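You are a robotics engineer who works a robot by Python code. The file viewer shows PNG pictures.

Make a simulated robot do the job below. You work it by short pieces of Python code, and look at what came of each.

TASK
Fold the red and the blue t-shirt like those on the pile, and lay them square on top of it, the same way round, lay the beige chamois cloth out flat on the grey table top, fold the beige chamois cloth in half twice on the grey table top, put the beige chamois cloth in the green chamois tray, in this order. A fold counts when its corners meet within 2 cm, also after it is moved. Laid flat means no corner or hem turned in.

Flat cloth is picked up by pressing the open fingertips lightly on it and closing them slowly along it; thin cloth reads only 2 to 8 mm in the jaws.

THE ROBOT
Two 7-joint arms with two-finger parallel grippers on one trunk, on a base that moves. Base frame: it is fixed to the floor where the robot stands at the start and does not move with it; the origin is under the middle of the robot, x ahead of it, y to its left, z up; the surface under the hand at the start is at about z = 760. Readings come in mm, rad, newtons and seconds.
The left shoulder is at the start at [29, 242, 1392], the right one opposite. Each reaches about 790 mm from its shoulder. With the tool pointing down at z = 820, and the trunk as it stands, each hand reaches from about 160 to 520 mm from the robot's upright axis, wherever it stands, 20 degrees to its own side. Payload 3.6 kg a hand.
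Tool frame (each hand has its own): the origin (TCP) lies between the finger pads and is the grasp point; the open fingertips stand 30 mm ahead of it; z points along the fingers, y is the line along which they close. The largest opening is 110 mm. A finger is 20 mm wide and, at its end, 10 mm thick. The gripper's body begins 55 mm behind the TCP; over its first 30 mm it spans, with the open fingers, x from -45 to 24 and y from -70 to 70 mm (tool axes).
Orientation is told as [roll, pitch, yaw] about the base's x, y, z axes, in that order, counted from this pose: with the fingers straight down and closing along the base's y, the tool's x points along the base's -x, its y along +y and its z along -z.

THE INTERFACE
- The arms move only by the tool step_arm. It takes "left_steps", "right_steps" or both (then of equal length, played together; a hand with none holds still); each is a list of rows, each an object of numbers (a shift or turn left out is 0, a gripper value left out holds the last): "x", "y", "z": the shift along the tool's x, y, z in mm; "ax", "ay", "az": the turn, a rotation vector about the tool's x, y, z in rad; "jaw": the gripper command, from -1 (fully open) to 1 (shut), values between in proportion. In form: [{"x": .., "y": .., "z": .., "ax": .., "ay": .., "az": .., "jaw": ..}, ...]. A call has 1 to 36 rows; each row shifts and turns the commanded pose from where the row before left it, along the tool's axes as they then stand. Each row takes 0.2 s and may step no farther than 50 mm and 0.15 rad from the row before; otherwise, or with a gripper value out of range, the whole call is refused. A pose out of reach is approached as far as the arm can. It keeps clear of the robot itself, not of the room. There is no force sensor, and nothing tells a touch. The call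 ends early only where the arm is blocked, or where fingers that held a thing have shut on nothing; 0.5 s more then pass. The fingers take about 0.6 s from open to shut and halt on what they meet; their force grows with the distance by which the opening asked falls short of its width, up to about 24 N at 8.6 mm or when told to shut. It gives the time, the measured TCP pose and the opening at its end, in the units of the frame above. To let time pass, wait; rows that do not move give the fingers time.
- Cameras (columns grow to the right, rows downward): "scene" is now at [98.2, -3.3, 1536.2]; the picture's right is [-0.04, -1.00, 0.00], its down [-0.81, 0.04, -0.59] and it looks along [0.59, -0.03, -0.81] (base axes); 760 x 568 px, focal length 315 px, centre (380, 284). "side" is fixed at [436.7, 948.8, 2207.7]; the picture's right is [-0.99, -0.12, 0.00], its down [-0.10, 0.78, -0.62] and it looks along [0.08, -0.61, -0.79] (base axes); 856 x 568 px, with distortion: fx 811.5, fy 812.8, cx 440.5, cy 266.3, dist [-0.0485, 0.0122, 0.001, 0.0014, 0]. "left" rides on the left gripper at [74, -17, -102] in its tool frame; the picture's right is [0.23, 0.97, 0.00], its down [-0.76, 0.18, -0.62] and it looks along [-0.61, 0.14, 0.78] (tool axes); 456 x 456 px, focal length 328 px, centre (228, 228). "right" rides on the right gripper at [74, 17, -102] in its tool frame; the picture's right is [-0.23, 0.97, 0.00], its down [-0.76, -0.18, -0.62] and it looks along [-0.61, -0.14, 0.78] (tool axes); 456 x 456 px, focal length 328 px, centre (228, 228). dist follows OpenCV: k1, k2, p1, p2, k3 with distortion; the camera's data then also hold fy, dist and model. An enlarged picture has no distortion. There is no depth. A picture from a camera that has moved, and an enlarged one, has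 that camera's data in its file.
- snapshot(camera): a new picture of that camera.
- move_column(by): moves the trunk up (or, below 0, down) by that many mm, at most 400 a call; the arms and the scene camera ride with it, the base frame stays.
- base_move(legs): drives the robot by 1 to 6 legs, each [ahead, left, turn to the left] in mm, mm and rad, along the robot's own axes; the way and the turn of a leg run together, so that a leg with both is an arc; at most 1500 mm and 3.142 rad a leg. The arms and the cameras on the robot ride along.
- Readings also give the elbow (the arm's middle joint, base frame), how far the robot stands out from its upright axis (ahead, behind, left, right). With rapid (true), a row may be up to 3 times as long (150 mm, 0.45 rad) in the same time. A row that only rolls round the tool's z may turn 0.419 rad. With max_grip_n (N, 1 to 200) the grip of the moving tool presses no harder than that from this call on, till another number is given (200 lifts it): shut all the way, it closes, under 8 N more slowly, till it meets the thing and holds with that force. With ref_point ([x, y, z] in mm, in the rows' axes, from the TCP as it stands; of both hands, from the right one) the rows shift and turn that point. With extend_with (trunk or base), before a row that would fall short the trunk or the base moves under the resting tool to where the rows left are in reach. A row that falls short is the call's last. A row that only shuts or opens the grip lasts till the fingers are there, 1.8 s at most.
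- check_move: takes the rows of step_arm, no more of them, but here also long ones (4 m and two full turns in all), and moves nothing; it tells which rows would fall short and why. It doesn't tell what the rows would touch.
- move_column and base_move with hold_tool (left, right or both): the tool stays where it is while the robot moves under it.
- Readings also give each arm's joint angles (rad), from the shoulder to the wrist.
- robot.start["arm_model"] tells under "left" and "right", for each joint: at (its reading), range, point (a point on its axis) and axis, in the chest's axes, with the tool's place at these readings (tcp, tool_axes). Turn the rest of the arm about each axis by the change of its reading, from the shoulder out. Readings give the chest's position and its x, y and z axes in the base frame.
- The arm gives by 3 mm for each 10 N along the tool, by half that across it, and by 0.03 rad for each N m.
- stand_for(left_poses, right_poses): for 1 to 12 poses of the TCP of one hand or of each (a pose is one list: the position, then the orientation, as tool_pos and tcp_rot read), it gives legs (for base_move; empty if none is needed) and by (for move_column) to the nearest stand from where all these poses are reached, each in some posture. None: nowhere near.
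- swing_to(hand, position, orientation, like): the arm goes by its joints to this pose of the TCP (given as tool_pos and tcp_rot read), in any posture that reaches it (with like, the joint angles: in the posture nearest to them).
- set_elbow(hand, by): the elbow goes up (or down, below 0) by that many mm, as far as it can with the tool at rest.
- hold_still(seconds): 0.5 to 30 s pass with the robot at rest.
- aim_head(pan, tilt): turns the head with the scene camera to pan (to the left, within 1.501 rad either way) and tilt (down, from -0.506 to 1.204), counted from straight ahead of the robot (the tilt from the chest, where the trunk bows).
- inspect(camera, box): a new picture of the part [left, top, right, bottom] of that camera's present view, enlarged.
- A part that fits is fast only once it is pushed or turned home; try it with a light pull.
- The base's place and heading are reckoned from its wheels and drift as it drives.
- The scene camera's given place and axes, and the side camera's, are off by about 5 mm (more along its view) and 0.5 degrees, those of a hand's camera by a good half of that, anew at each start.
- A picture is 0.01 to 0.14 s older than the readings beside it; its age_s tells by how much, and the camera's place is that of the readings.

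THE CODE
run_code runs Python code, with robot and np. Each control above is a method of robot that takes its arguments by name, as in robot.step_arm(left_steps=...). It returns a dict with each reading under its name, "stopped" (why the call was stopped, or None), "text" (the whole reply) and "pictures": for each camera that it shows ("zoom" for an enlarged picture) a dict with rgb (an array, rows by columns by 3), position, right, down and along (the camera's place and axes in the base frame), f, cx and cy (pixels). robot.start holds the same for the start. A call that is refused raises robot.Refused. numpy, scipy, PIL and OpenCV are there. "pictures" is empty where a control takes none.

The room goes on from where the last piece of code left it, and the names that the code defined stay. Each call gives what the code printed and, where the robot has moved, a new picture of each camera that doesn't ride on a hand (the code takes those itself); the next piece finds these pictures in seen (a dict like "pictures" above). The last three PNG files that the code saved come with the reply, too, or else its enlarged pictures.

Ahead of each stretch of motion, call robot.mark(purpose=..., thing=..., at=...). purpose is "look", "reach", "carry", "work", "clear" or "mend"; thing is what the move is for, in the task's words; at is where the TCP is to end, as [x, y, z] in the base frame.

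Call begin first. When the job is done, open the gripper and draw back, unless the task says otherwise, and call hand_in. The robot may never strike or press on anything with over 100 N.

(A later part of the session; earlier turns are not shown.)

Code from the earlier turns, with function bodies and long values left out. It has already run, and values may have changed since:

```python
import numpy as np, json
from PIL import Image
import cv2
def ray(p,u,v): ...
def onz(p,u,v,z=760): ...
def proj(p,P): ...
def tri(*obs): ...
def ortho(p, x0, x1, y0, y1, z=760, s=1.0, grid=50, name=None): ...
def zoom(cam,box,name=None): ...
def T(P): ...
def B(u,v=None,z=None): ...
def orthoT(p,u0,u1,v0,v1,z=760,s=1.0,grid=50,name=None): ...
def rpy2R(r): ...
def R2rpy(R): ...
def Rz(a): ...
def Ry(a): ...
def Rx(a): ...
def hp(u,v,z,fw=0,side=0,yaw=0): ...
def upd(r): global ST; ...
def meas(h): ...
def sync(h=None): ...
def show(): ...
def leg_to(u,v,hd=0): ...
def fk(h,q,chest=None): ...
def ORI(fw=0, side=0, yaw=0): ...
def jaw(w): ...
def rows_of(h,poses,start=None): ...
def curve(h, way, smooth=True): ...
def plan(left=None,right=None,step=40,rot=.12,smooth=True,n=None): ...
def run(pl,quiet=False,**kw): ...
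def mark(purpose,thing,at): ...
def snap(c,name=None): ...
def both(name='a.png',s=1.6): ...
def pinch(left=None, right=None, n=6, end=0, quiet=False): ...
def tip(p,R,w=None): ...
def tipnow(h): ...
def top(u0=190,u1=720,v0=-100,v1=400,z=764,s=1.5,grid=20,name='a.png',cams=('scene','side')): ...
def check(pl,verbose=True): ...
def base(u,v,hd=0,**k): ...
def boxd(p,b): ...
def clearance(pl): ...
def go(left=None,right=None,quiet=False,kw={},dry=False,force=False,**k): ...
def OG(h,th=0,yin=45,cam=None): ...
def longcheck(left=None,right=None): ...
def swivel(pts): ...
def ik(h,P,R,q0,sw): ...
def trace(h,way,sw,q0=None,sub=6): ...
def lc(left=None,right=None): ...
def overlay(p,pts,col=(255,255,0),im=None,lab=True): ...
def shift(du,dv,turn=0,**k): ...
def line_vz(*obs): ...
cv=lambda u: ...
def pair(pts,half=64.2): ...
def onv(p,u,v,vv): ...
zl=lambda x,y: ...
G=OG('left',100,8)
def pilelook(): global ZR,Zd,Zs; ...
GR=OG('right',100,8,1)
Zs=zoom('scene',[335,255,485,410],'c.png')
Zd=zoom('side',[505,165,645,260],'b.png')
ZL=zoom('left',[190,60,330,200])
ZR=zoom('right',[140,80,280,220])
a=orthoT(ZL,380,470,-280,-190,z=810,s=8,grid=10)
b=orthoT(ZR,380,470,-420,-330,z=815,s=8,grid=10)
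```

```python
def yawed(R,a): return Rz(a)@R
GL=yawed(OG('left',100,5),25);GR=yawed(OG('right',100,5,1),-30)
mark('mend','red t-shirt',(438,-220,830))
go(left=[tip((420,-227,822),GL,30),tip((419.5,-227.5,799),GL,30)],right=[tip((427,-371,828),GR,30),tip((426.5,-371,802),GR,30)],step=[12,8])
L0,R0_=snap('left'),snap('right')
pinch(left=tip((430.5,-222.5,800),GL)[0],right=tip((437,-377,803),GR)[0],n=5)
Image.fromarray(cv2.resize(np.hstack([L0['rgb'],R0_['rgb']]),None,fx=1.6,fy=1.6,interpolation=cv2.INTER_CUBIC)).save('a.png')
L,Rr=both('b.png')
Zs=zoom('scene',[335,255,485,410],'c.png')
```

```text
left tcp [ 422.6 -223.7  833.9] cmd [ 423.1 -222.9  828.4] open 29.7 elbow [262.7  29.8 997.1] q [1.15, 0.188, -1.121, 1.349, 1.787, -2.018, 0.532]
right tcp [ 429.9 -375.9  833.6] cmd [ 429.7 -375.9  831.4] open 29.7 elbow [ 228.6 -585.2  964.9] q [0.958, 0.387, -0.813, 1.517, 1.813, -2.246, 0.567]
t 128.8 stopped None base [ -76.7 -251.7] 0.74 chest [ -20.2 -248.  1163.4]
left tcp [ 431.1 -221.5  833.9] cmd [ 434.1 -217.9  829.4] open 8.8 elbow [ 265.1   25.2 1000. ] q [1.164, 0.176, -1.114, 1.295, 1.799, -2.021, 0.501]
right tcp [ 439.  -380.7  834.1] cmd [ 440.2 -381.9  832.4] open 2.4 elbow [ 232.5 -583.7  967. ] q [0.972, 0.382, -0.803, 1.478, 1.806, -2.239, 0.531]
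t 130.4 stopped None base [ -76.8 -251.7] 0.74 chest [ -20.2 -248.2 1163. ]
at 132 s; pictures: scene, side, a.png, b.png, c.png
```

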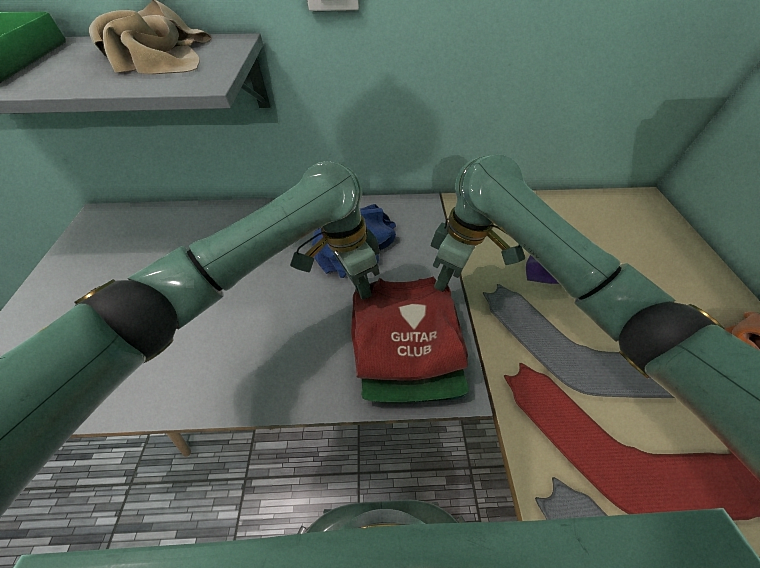

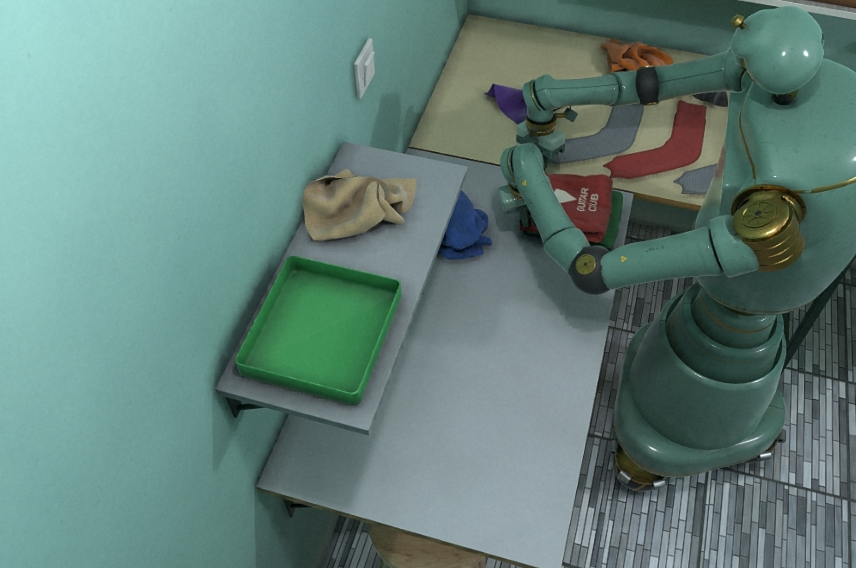

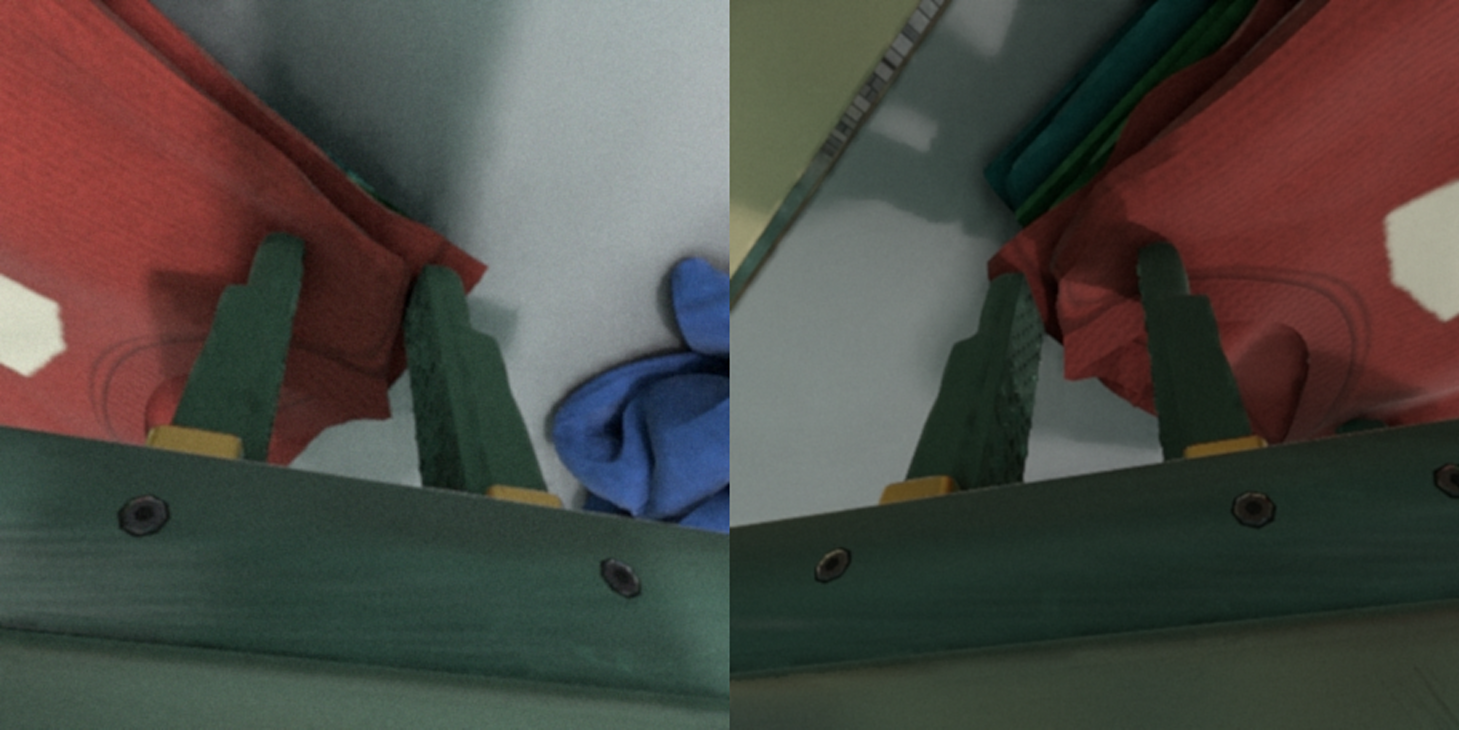

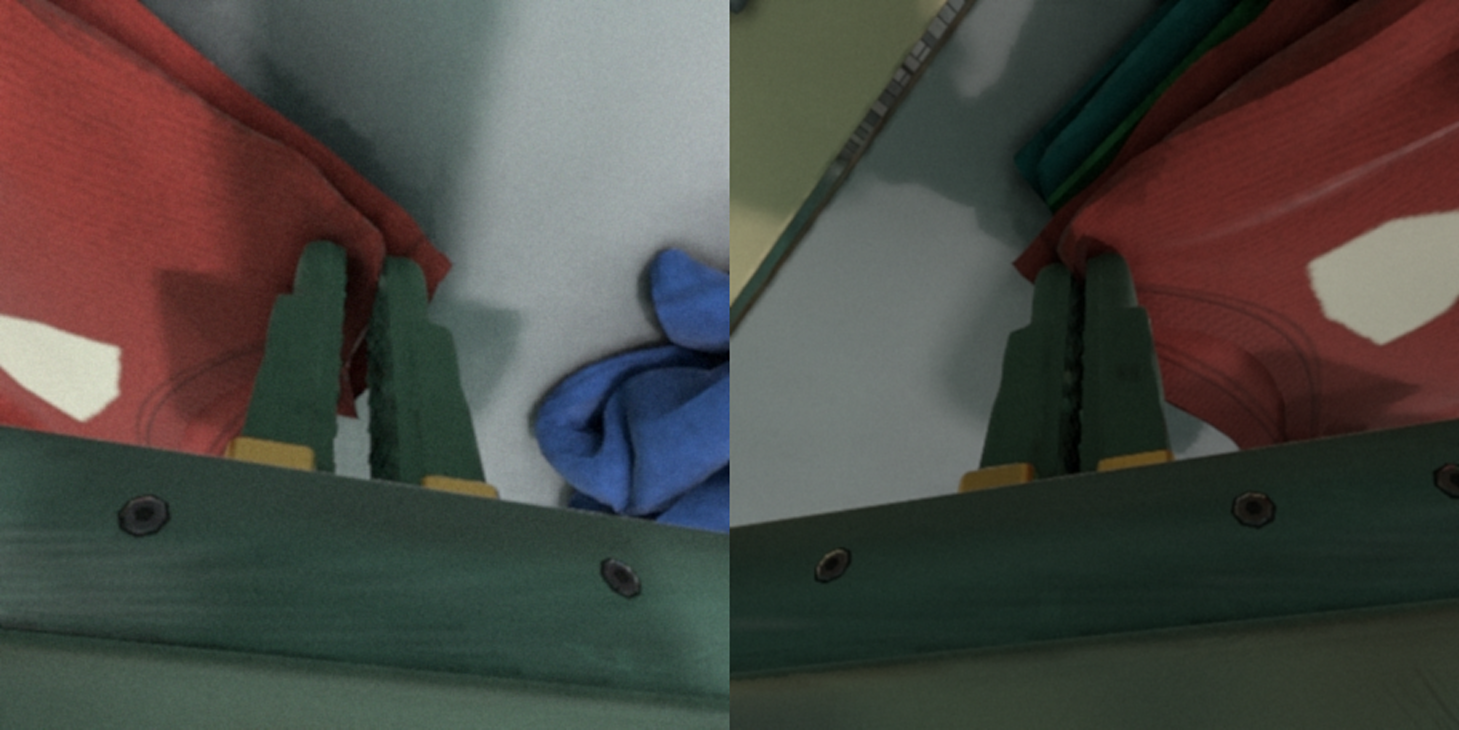

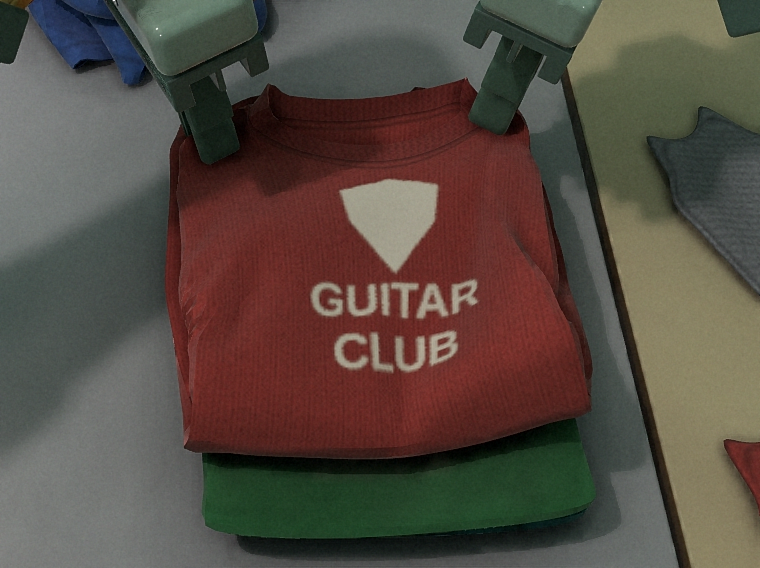

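```python
go(left=[tip((431,-222,812),GL),tip((439,-220,819),GL)],right=[tip((437.5,-377,813),GR),tip((444,-380,820),GR)],step=5)
ZL=zoom('left',[170,60,330,220]);ZR=zoom('right',[130,70,290,230])
Image.fromarray(cv2.resize(np.hstack([ZL['rgb'],ZR['rgb']]),None,fx=1.6,fy=1.6,interpolation=cv2.INTER_CUBIC)).save('a.png')
Zs=zoom('scene',[335,255,485,410],'c.png');Zd=zoom('side',[505,165,645,260],'b.png')
```

```text
left tcp [ 441.1 -217.   848.9] cmd [ 442.6 -215.4  848.4] open 2.8 elbow [ 270.9   27.3 1009.9] q [1.199, 0.18, -1.108, 1.29, 1.833, -2.046, 0.506]
right tcp [ 447.1 -384.3  849.3] cmd [ 447.2 -384.9  849.4] open 2.4 elbow [ 240.  -586.6  978. ] q [1.018, 0.393, -0.813, 1.47, 1.857, -2.267, 0.555]
t 136.5 stopped None base [ -76.8 -251.7] 0.74 chest [ -18.8 -248.1 1162.6]
at 138 s; pictures: scene, side, a.png, c.png, b.png
```

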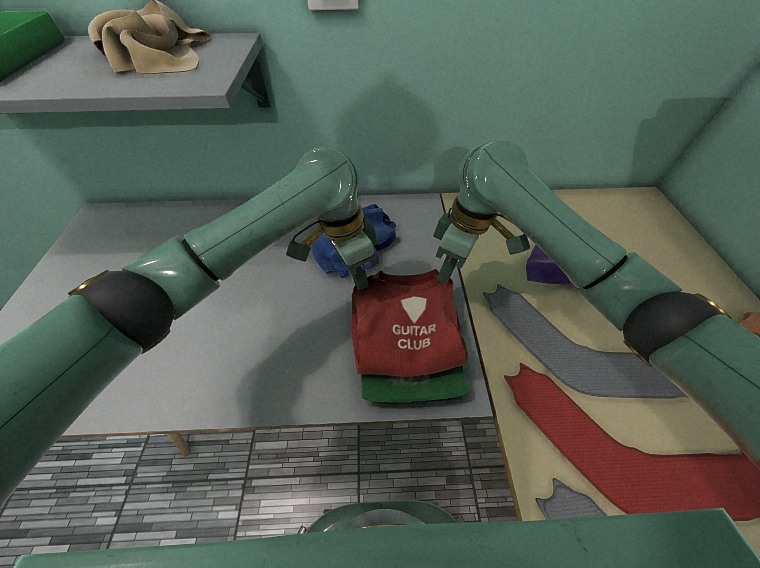

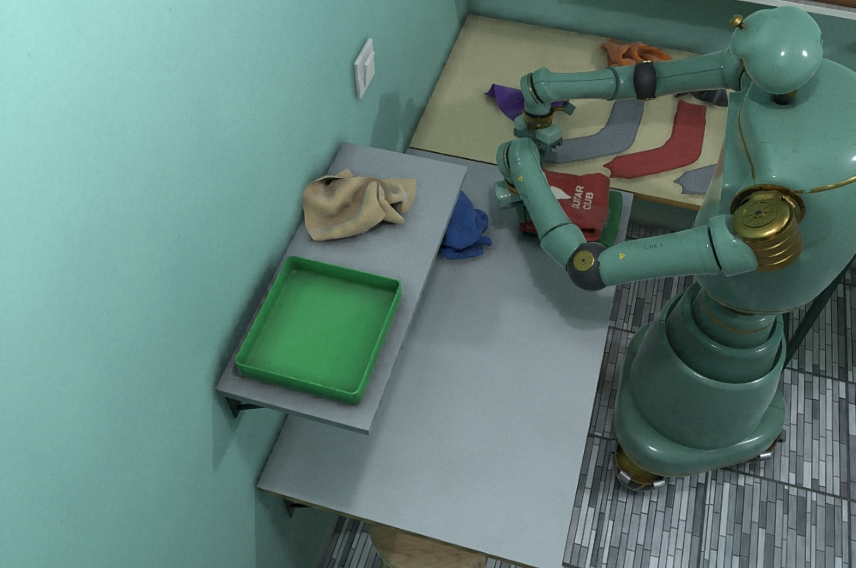

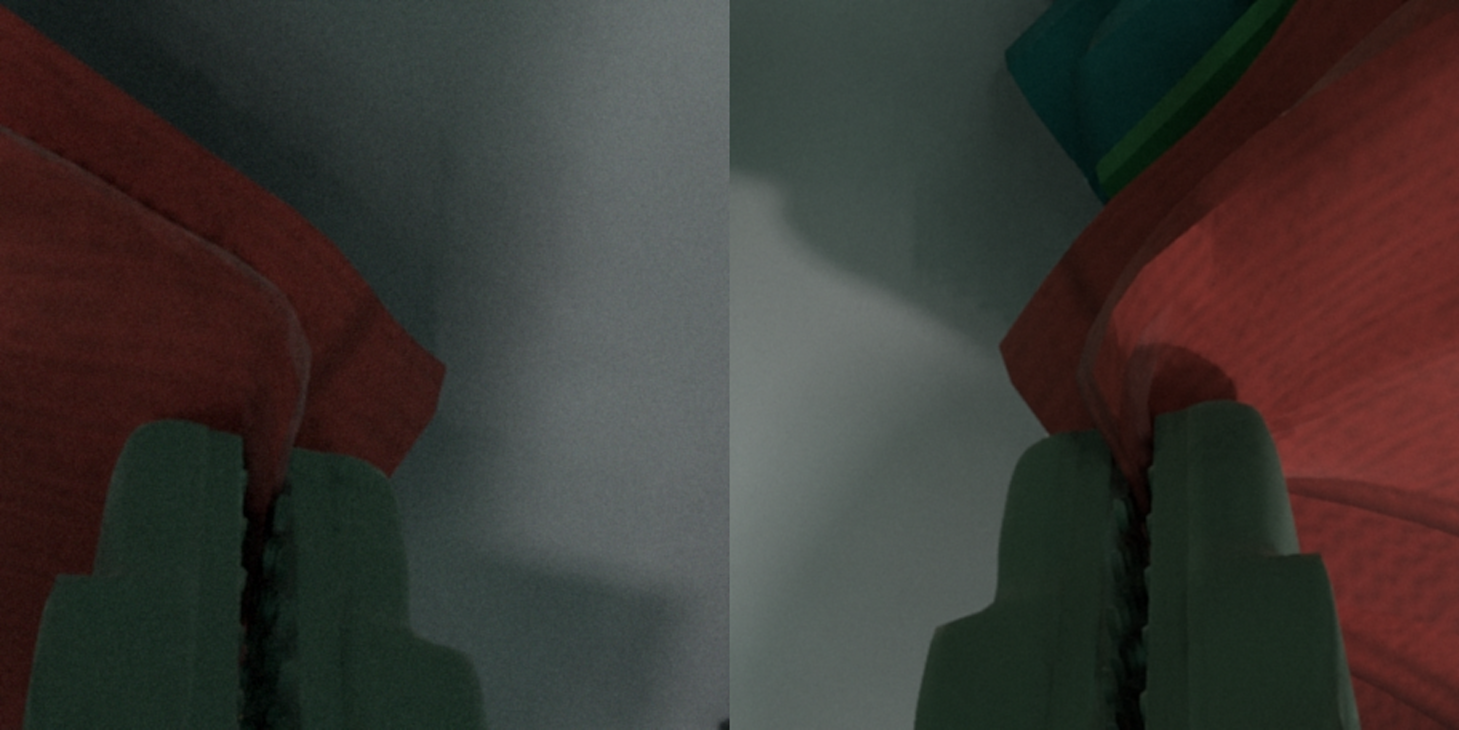

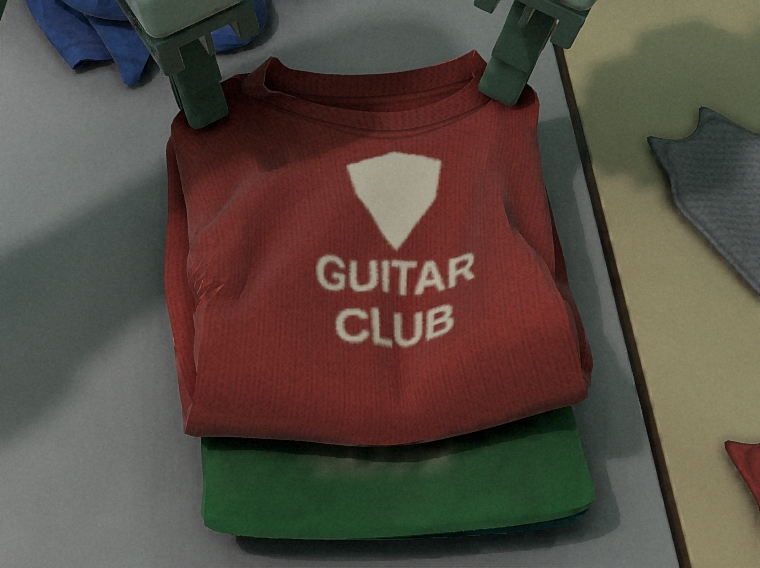

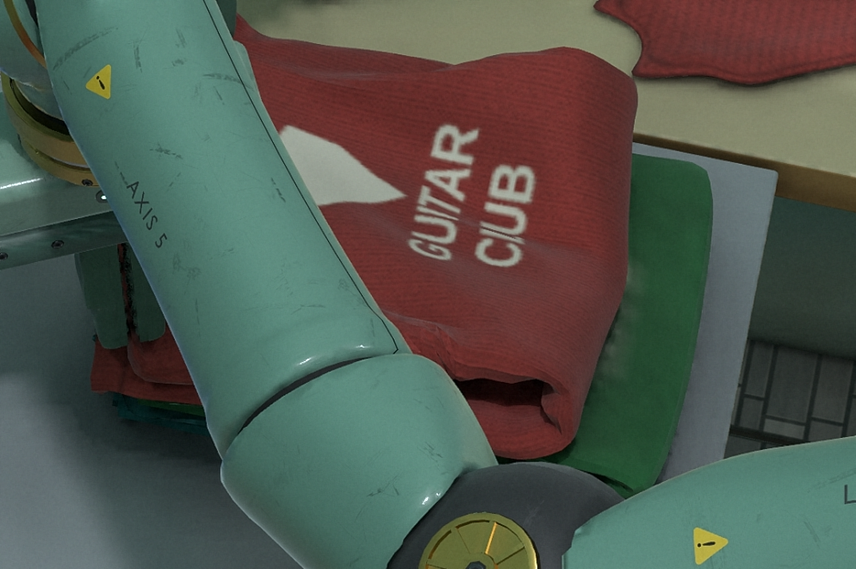

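```python
go(left=[tip((443,-218,816),GL),tip((452,-214,818),GL,22),tip((455,-212,842),GL,34)],right=[tip((447,-382,817),GR),tip((456,-387,819),GR,22),tip((458,-389,844),GR,34)],step=[5,5,14])
ZL=zoom('left',[130,60,330,260]);ZR=zoom('right',[130,70,330,270])
Image.fromarray(cv2.resize(np.hstack([ZL['rgb'],ZR['rgb']]),None,fx=1.6,fy=1.6,interpolation=cv2.INTER_CUBIC)).save('a.png')
Zs=zoom('scene',[335,255,485,410],'c.png');Zd=zoom('side',[505,165,645,260],'b.png')
```

```text
left tcp [ 458.1 -208.5  871.7] cmd [ 458.6 -207.4  871.4] open 34.3 elbow [ 279.1   26.4 1026.9] q [1.257, 0.176, -1.094, 1.234, 1.894, -2.087, 0.492]
right tcp [ 461.4 -393.7  872.8] cmd [ 461.2 -393.9  873.4] open 33.9 elbow [ 250.1 -587.   994. ] q [1.077, 0.393, -0.801, 1.428, 1.929, -2.327, 0.572]
t 142.6 stopped None base [ -76.8 -251.7] 0.74 chest [ -18.7 -248.1 1163.4]
at 143 s; pictures: scene, side, a.png, c.png, b.png
```

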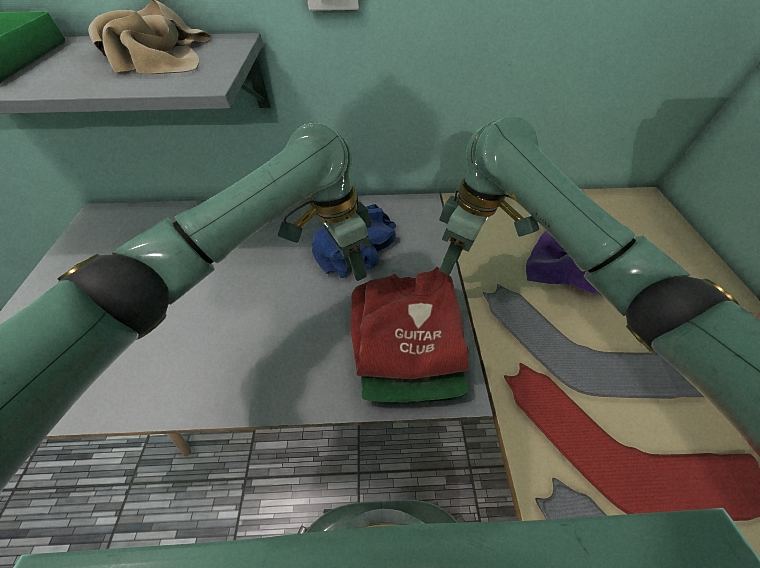

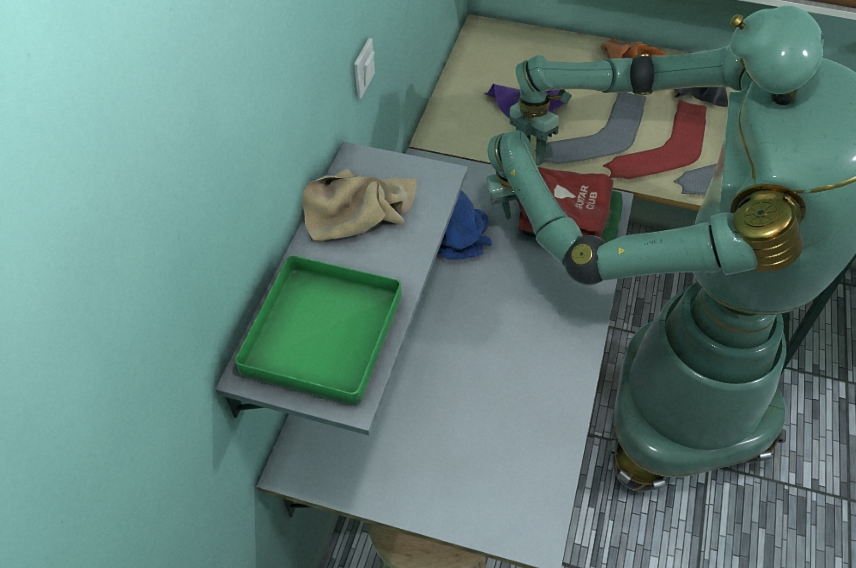

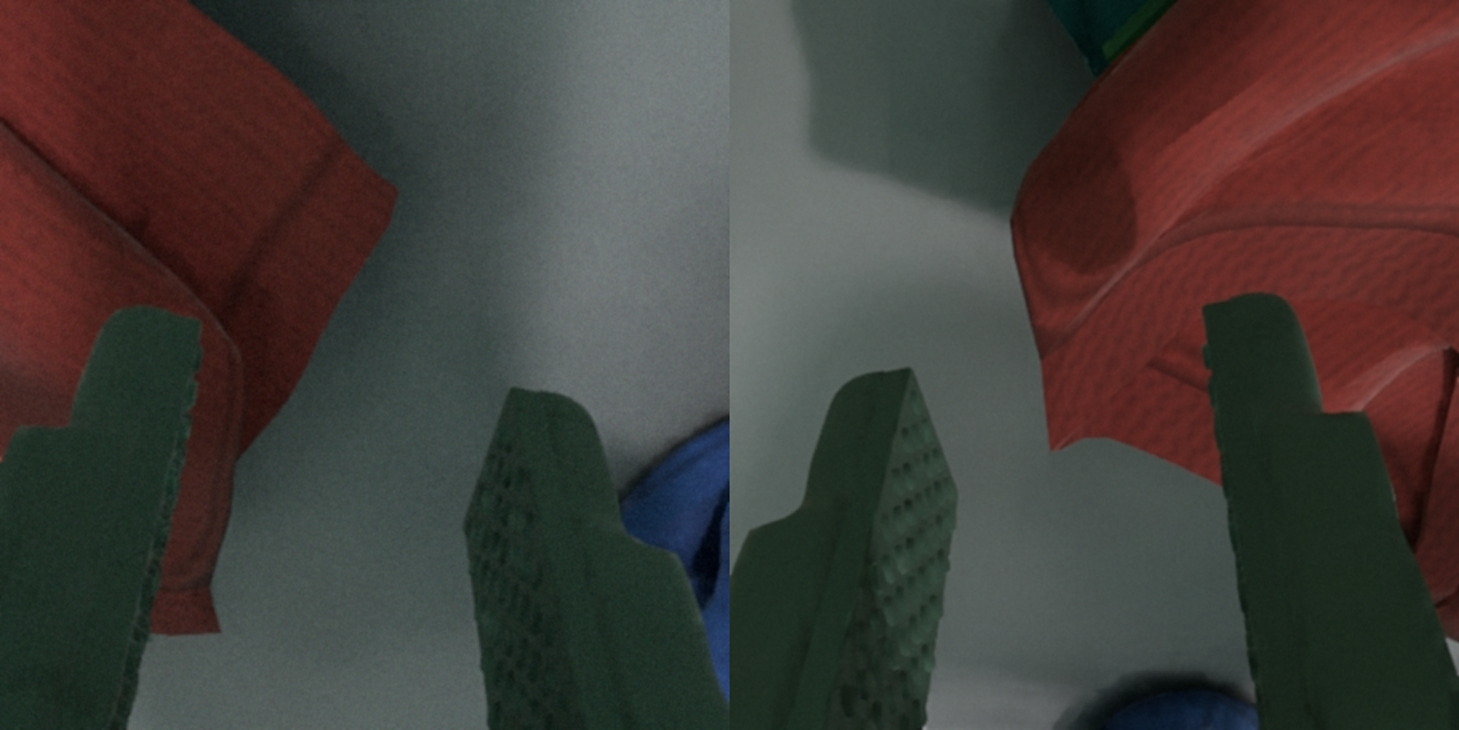

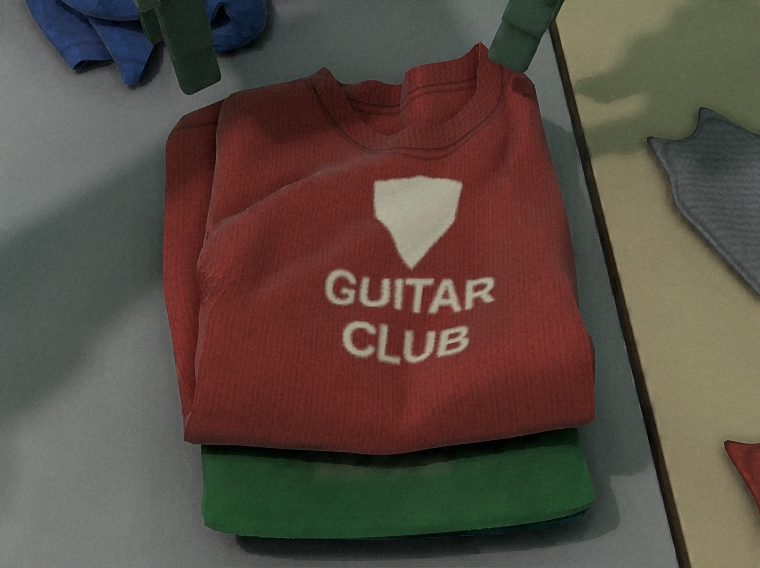

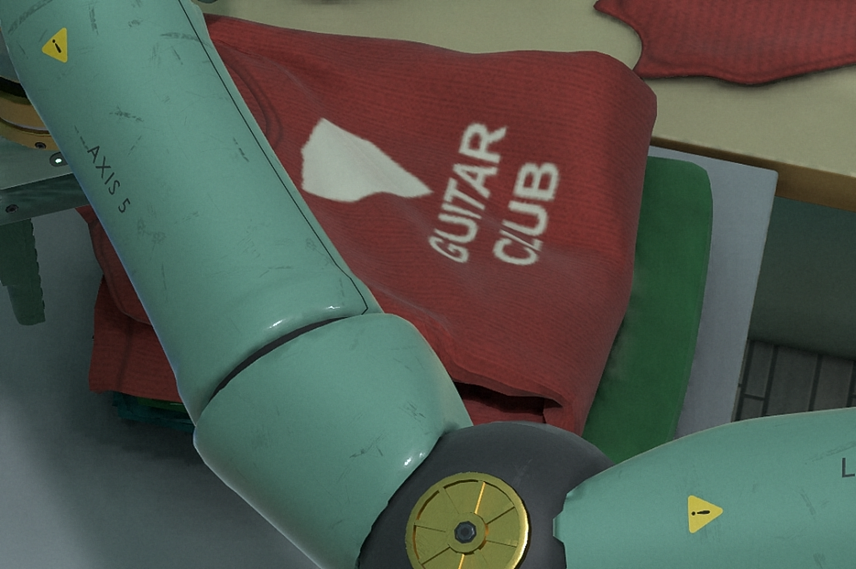

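```python
for n,o in dict(shL=[(ZL,232/1.6,345/1.6),(Zs,221,103)],hemL=[(ZL,398/1.6,190/1.6),(Zd,91,389),(Zs,181,117)],colL=[(ZL,220/1.6,632/1.6),(Zs,325,66)],colR=[(ZR,1052/1.6-456,450/1.6),(Zs,480,43)],shR=[(ZR,1013/1.6-456,205/1.6),(Zs,533,82)],UL=[(Zs,188,441),(Zd,570,445)]).items():
    X,e=tri(*o);print(n,T(X),e)
L=snap('left');Rr=snap('right')
a=orthoT(L,340,480,-300,-170,z=815,s=5,grid=10);b=orthoT(Rr,340,480,-440,-310,z=818,s=5,grid=10)
Image.fromarray(np.hstack([a,b])).save('a.png')
```

```text
shL [ 441.  -234.1  817.2] [3.3, 3.3]
hemL [ 445.5 -210.5  801.5] [6.8, 3.2, 4.0]
colL [ 474.3 -292.5  806. ] [1.4, 1.4]
colR [ 473.9 -375.1  826.1] [0.7, 0.7]
shR [ 452.9 -401.9  817.3] [0.2, 0.2]
UL [ 263.9 -221.   818.4] [1.0, 1.0]
at 143 s; pictures: a.png
```

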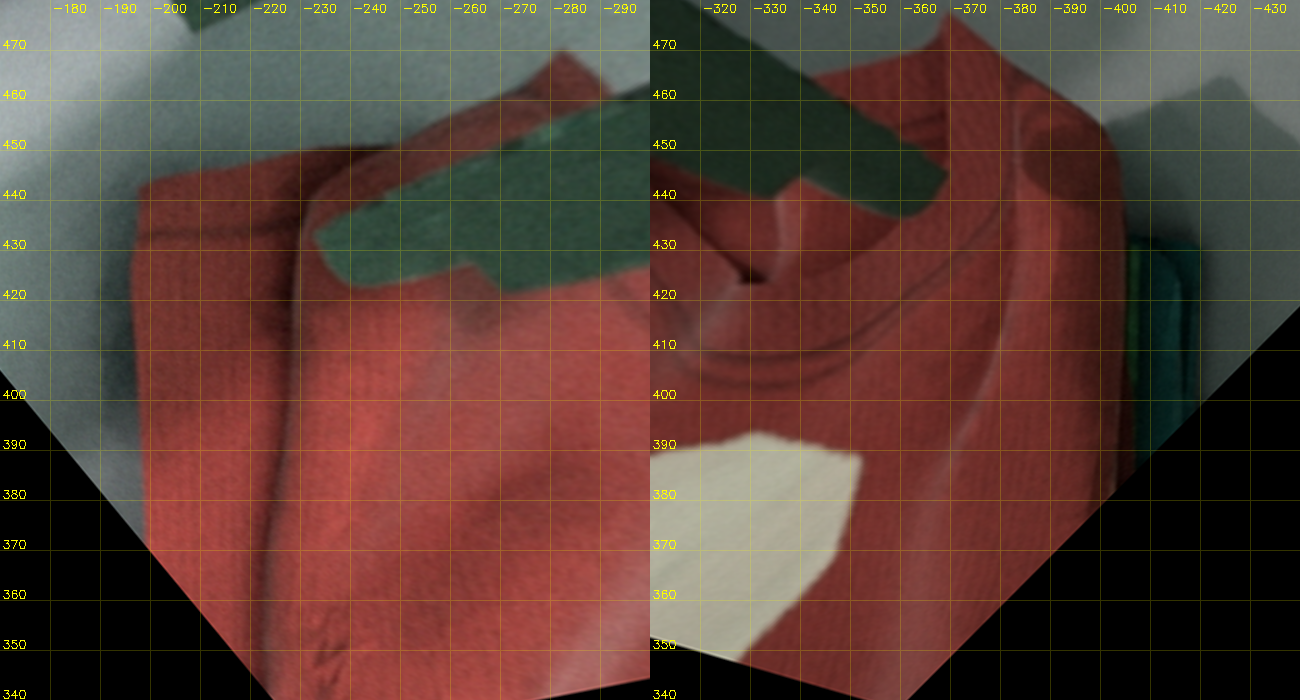

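```python
GL=ORI(0,-35,0)
mark('mend','red t-shirt',(428,-218,832))
go(left=[tip((440,-218,846),ORI(-4,-20,-30),28),tip((428,-232,826),GL,26)],right=[tip((460,-402,848),OG('right',118,28,1),34),tip((462,-418,828),OG('right',136,45,1),36)],step=15,rot=.13)
L,Rr=both('a.png')
ZL=zoom('left',[130,60,330,260]);ZR=zoom('right',[100,30,330,260])
Image.fromarray(cv2.resize(np.hstack([overlay(ZL,[(428,-228,815),(428,-228,805),(441,-232,816),(445,-204,802),(400,-226,815)]),overlay(ZR,[(453,-402,817),(450,-395,803)])]),None,fx=1.6,fy=1.6,interpolation=cv2.INTER_CUBIC)).save('b.png')
```

```text
check(10 rows): right hand would fall short: row 9, 10 (row 9: the arm is stretched; short by 3.0 mm and 0.017 rad; the last pose is in reach with the trunk moved by -100.0 mm; with extend_with the robot looks for a place from which the rows are in reach)
Traceback (most recent call last):
  File "code58", line 4, in <module>
    go(left=[tip((440,-218,846),ORI(-4,-20,-30),28),tip((428,-232,826),GL,26)],right=[tip((460,-402,848),OG('right',118,28,1),34),tip((462,-418,828),OG('right',136,45,1),36)],step=15,rot=.13)
    ~~^^^^^^^^^^^^^^^^^^^^^^^^^^^^^^^^^^^^^^^^^^^^^^^^^^^^^^^^^^^^^^^^^^^^^^^^^^^^^^^^^^^^^^^^^^^^^^^^^^^^^^^^^^^^^^^^^^^^^^^^^^^^^^^^^^^^^^^^^^^^^^^^^^^^^^^^^^^^^^^^^^^^^^^^^^^^^^^^^^^^^^^^^
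  File "code25", line 23, in go
    if not ok or (bad and not force): raise RuntimeError('not run')
                                      ^^^^^^^^^^^^^^^^^^^^^^^^^^^^^
RuntimeError: not run
at 143 s; pictures: scene, side
```

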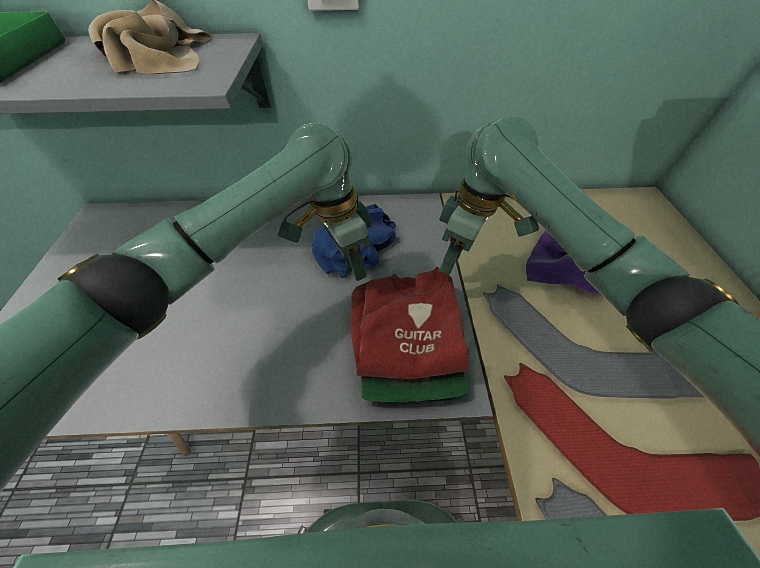

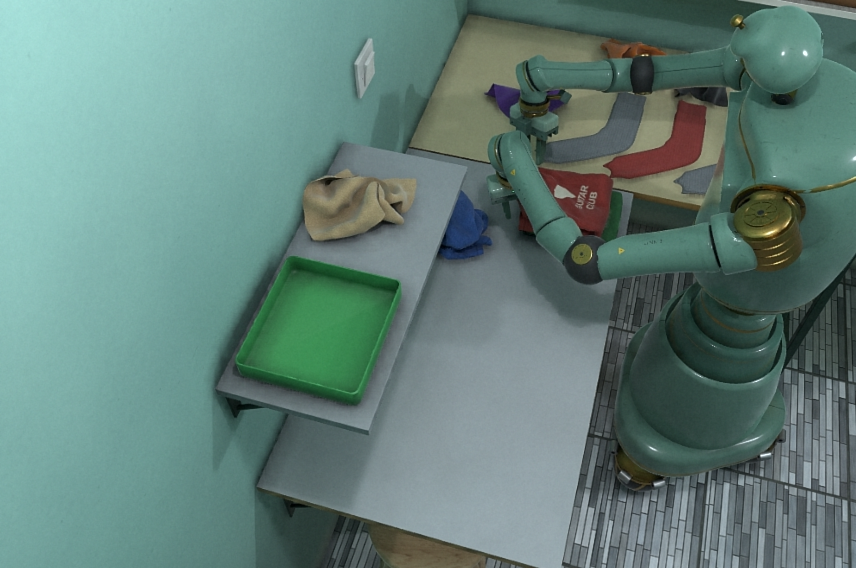

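```python
go(left=[tip((440,-218,846),ORI(-4,-20,-30),28),tip((428,-232,826),GL,26)],right=[tip((456,-404,848),OG('right',116,32,1),34),tip((450,-424,822),OG('right',130,55,1),40)],step=15,rot=.13)
L,Rr=both('a.png')
ZL=zoom('left',[130,60,330,260]);ZR=zoom('right',[100,30,330,260])
Image.fromarray(cv2.resize(np.hstack([overlay(ZL,[(428,-228,815),(428,-228,805),(441,-232,816),(445,-204,802),(400,-226,815)]),overlay(ZR,[(453,-402,817),(450,-395,803)])]),None,fx=1.6,fy=1.6,interpolation=cv2.INTER_CUBIC)).save('b.png')
```

```text
left tcp [ 426.9 -215.9  850.4] cmd [ 428.  -214.8  850.6] open 27.3 elbow [221.5  93.3 964.9] q [0.97, 0.391, -0.935, 1.567, 1.717, -1.567, 1.306]
right tcp [ 461.1 -448.3  835.1] cmd [ 461.1 -448.6  835.2] open 39.9 elbow [ 250.9 -579.8  990.1] q [1.052, 0.346, -0.471, 0.597, 2.529, -2.421, -0.209]
t 145.1 stopped None base [ -76.8 -251.7] 0.74 chest [ -18.6 -248.1 1162.9]
at 145 s; pictures: scene, side, a.png, b.png
```

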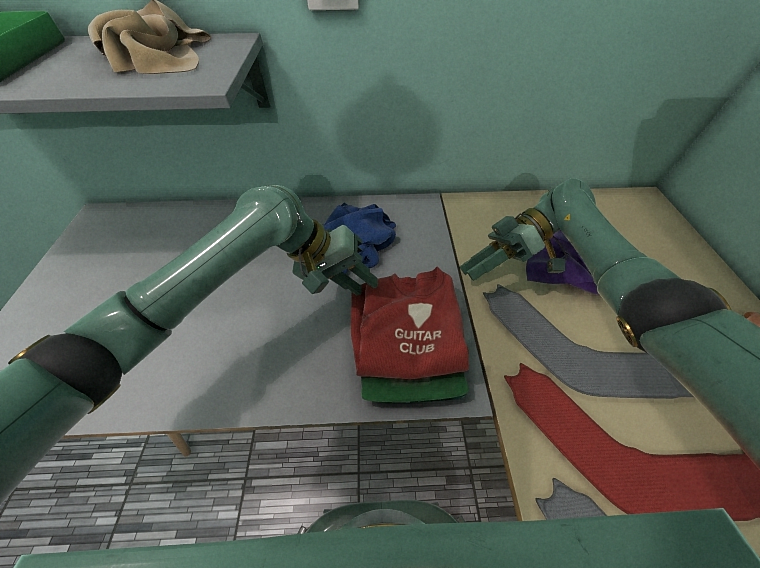

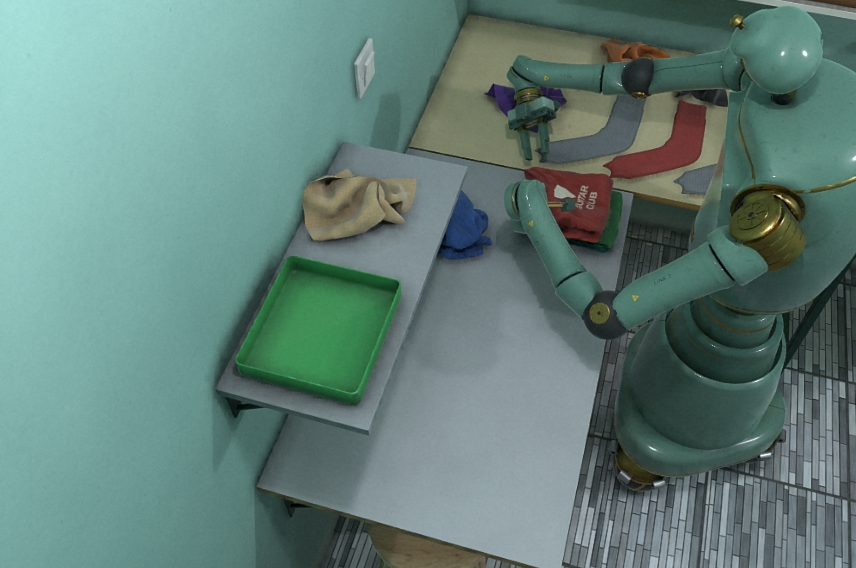

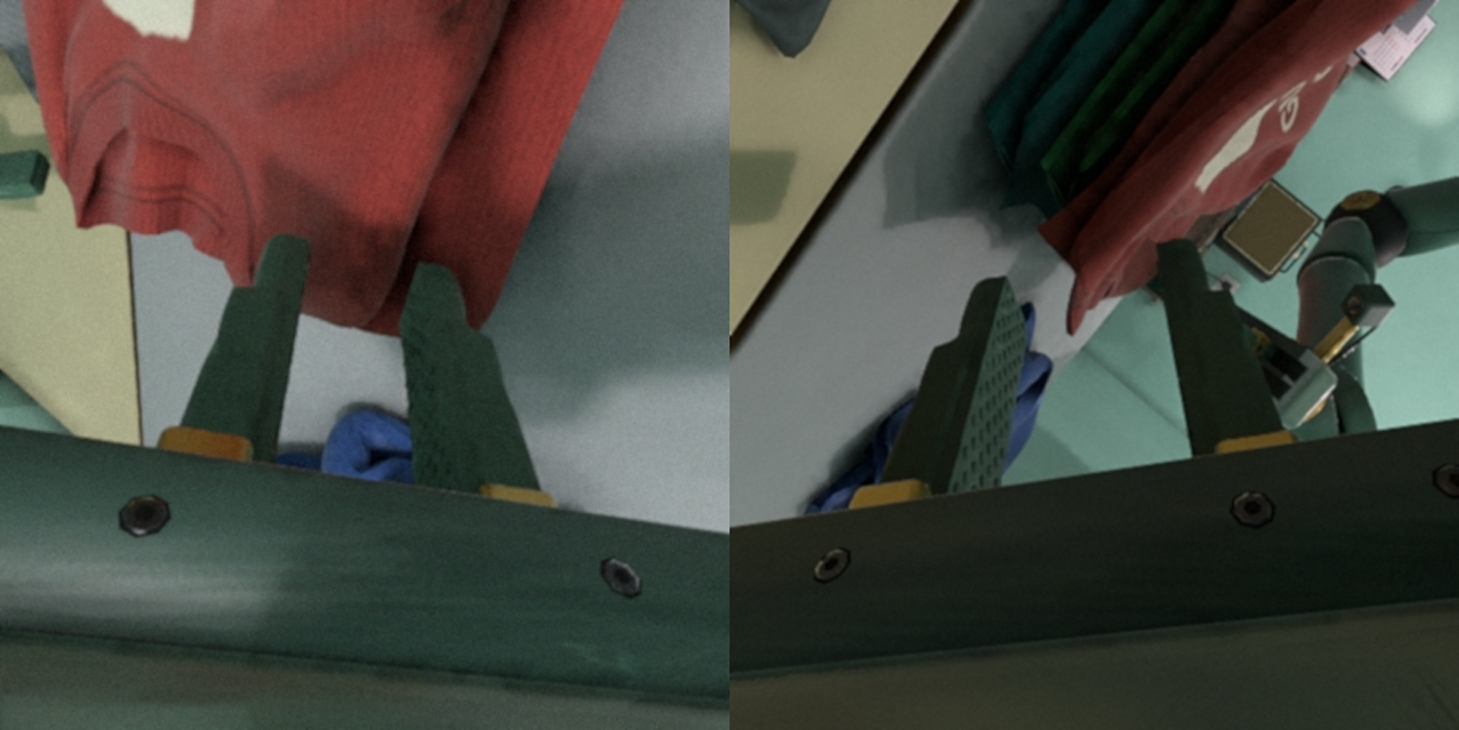

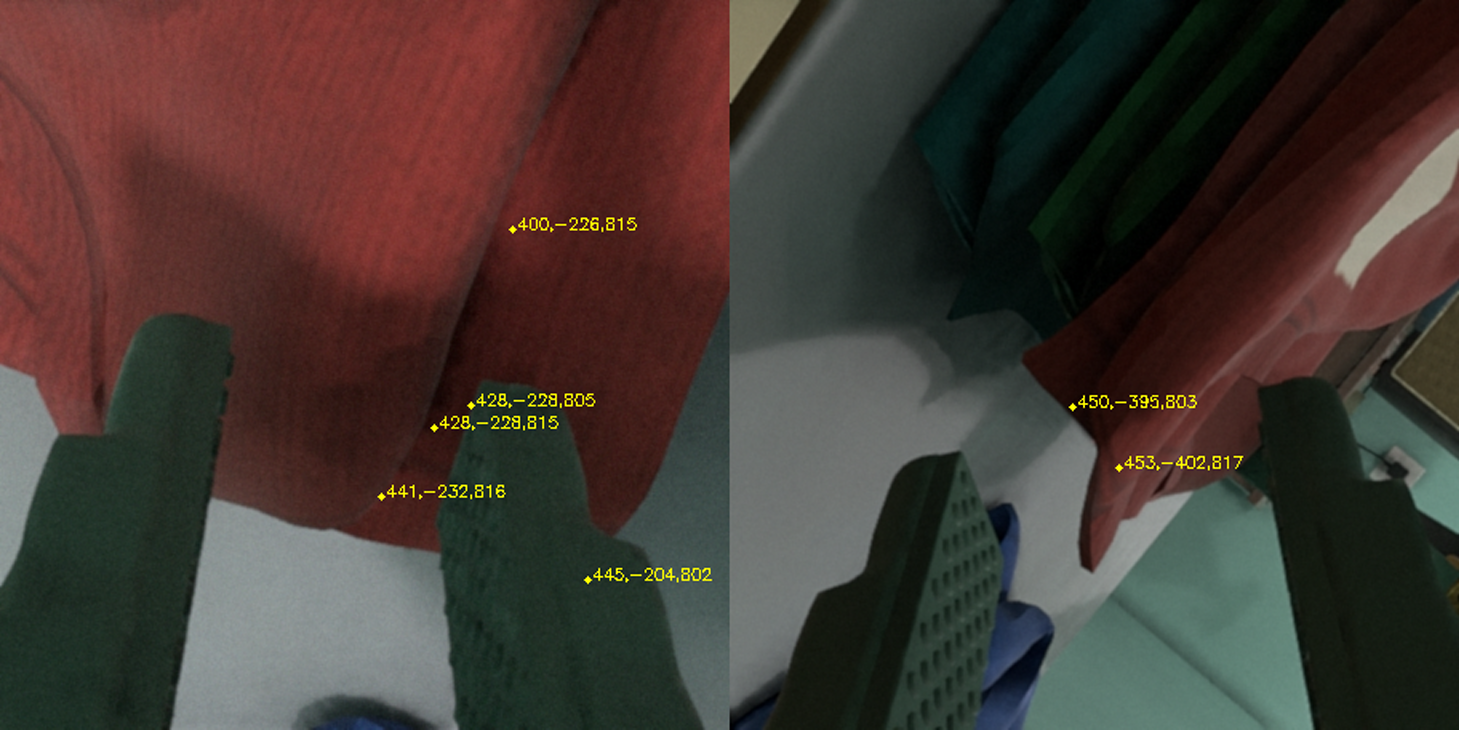

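```python
go(left=[tip((426,-238,811),GL,27)],step=6)
L0=snap('left')
pinch(left=tip((426,-234,807),GL)[0],n=4)
ZL=zoom('left',[130,60,330,260])
Image.fromarray(cv2.resize(np.hstack([L0['rgb'],ZL['rgb']]),None,fx=1.6,fy=1.6,interpolation=cv2.INTER_CUBIC)).save('a.png')
Zs=zoom('scene',[335,255,485,410],'c.png')
```

```text
left tcp [ 425.7 -223.   838.4] cmd [ 426.  -220.8  835.6] open 25.9 elbow [219.3  88.  958.9] q [0.951, 0.372, -0.942, 1.545, 1.681, -1.539, 1.281]
right tcp [ 460.9 -448.3  835.2] cmd [ 461.1 -448.6  835.2] open 39.9 elbow [ 250.9 -579.8  990.1] q [1.052, 0.346, -0.473, 0.597, 2.527, -2.421, -0.209]
t 146.4 stopped None base [ -76.7 -251.7] 0.74 chest [ -18.9 -248.3 1163. ]
left tcp [ 425.  -218.9  833.5] cmd [ 426.  -216.8  831.6] open 3.8 elbow [216.8  90.5 958. ] q [0.942, 0.38, -0.941, 1.545, 1.679, -1.532, 1.267]
right tcp [ 461.  -448.4  835.3] cmd [ 461.1 -448.6  835.2] open 39.9 elbow [ 250.9 -579.8  990.1] q [1.052, 0.346, -0.473, 0.599, 2.527, -2.421, -0.209]
t 147.8 stopped None base [ -76.8 -251.7] 0.74 chest [ -18.9 -248.4 1162.9]
at 148 s; pictures: scene, side, a.png, c.png
```

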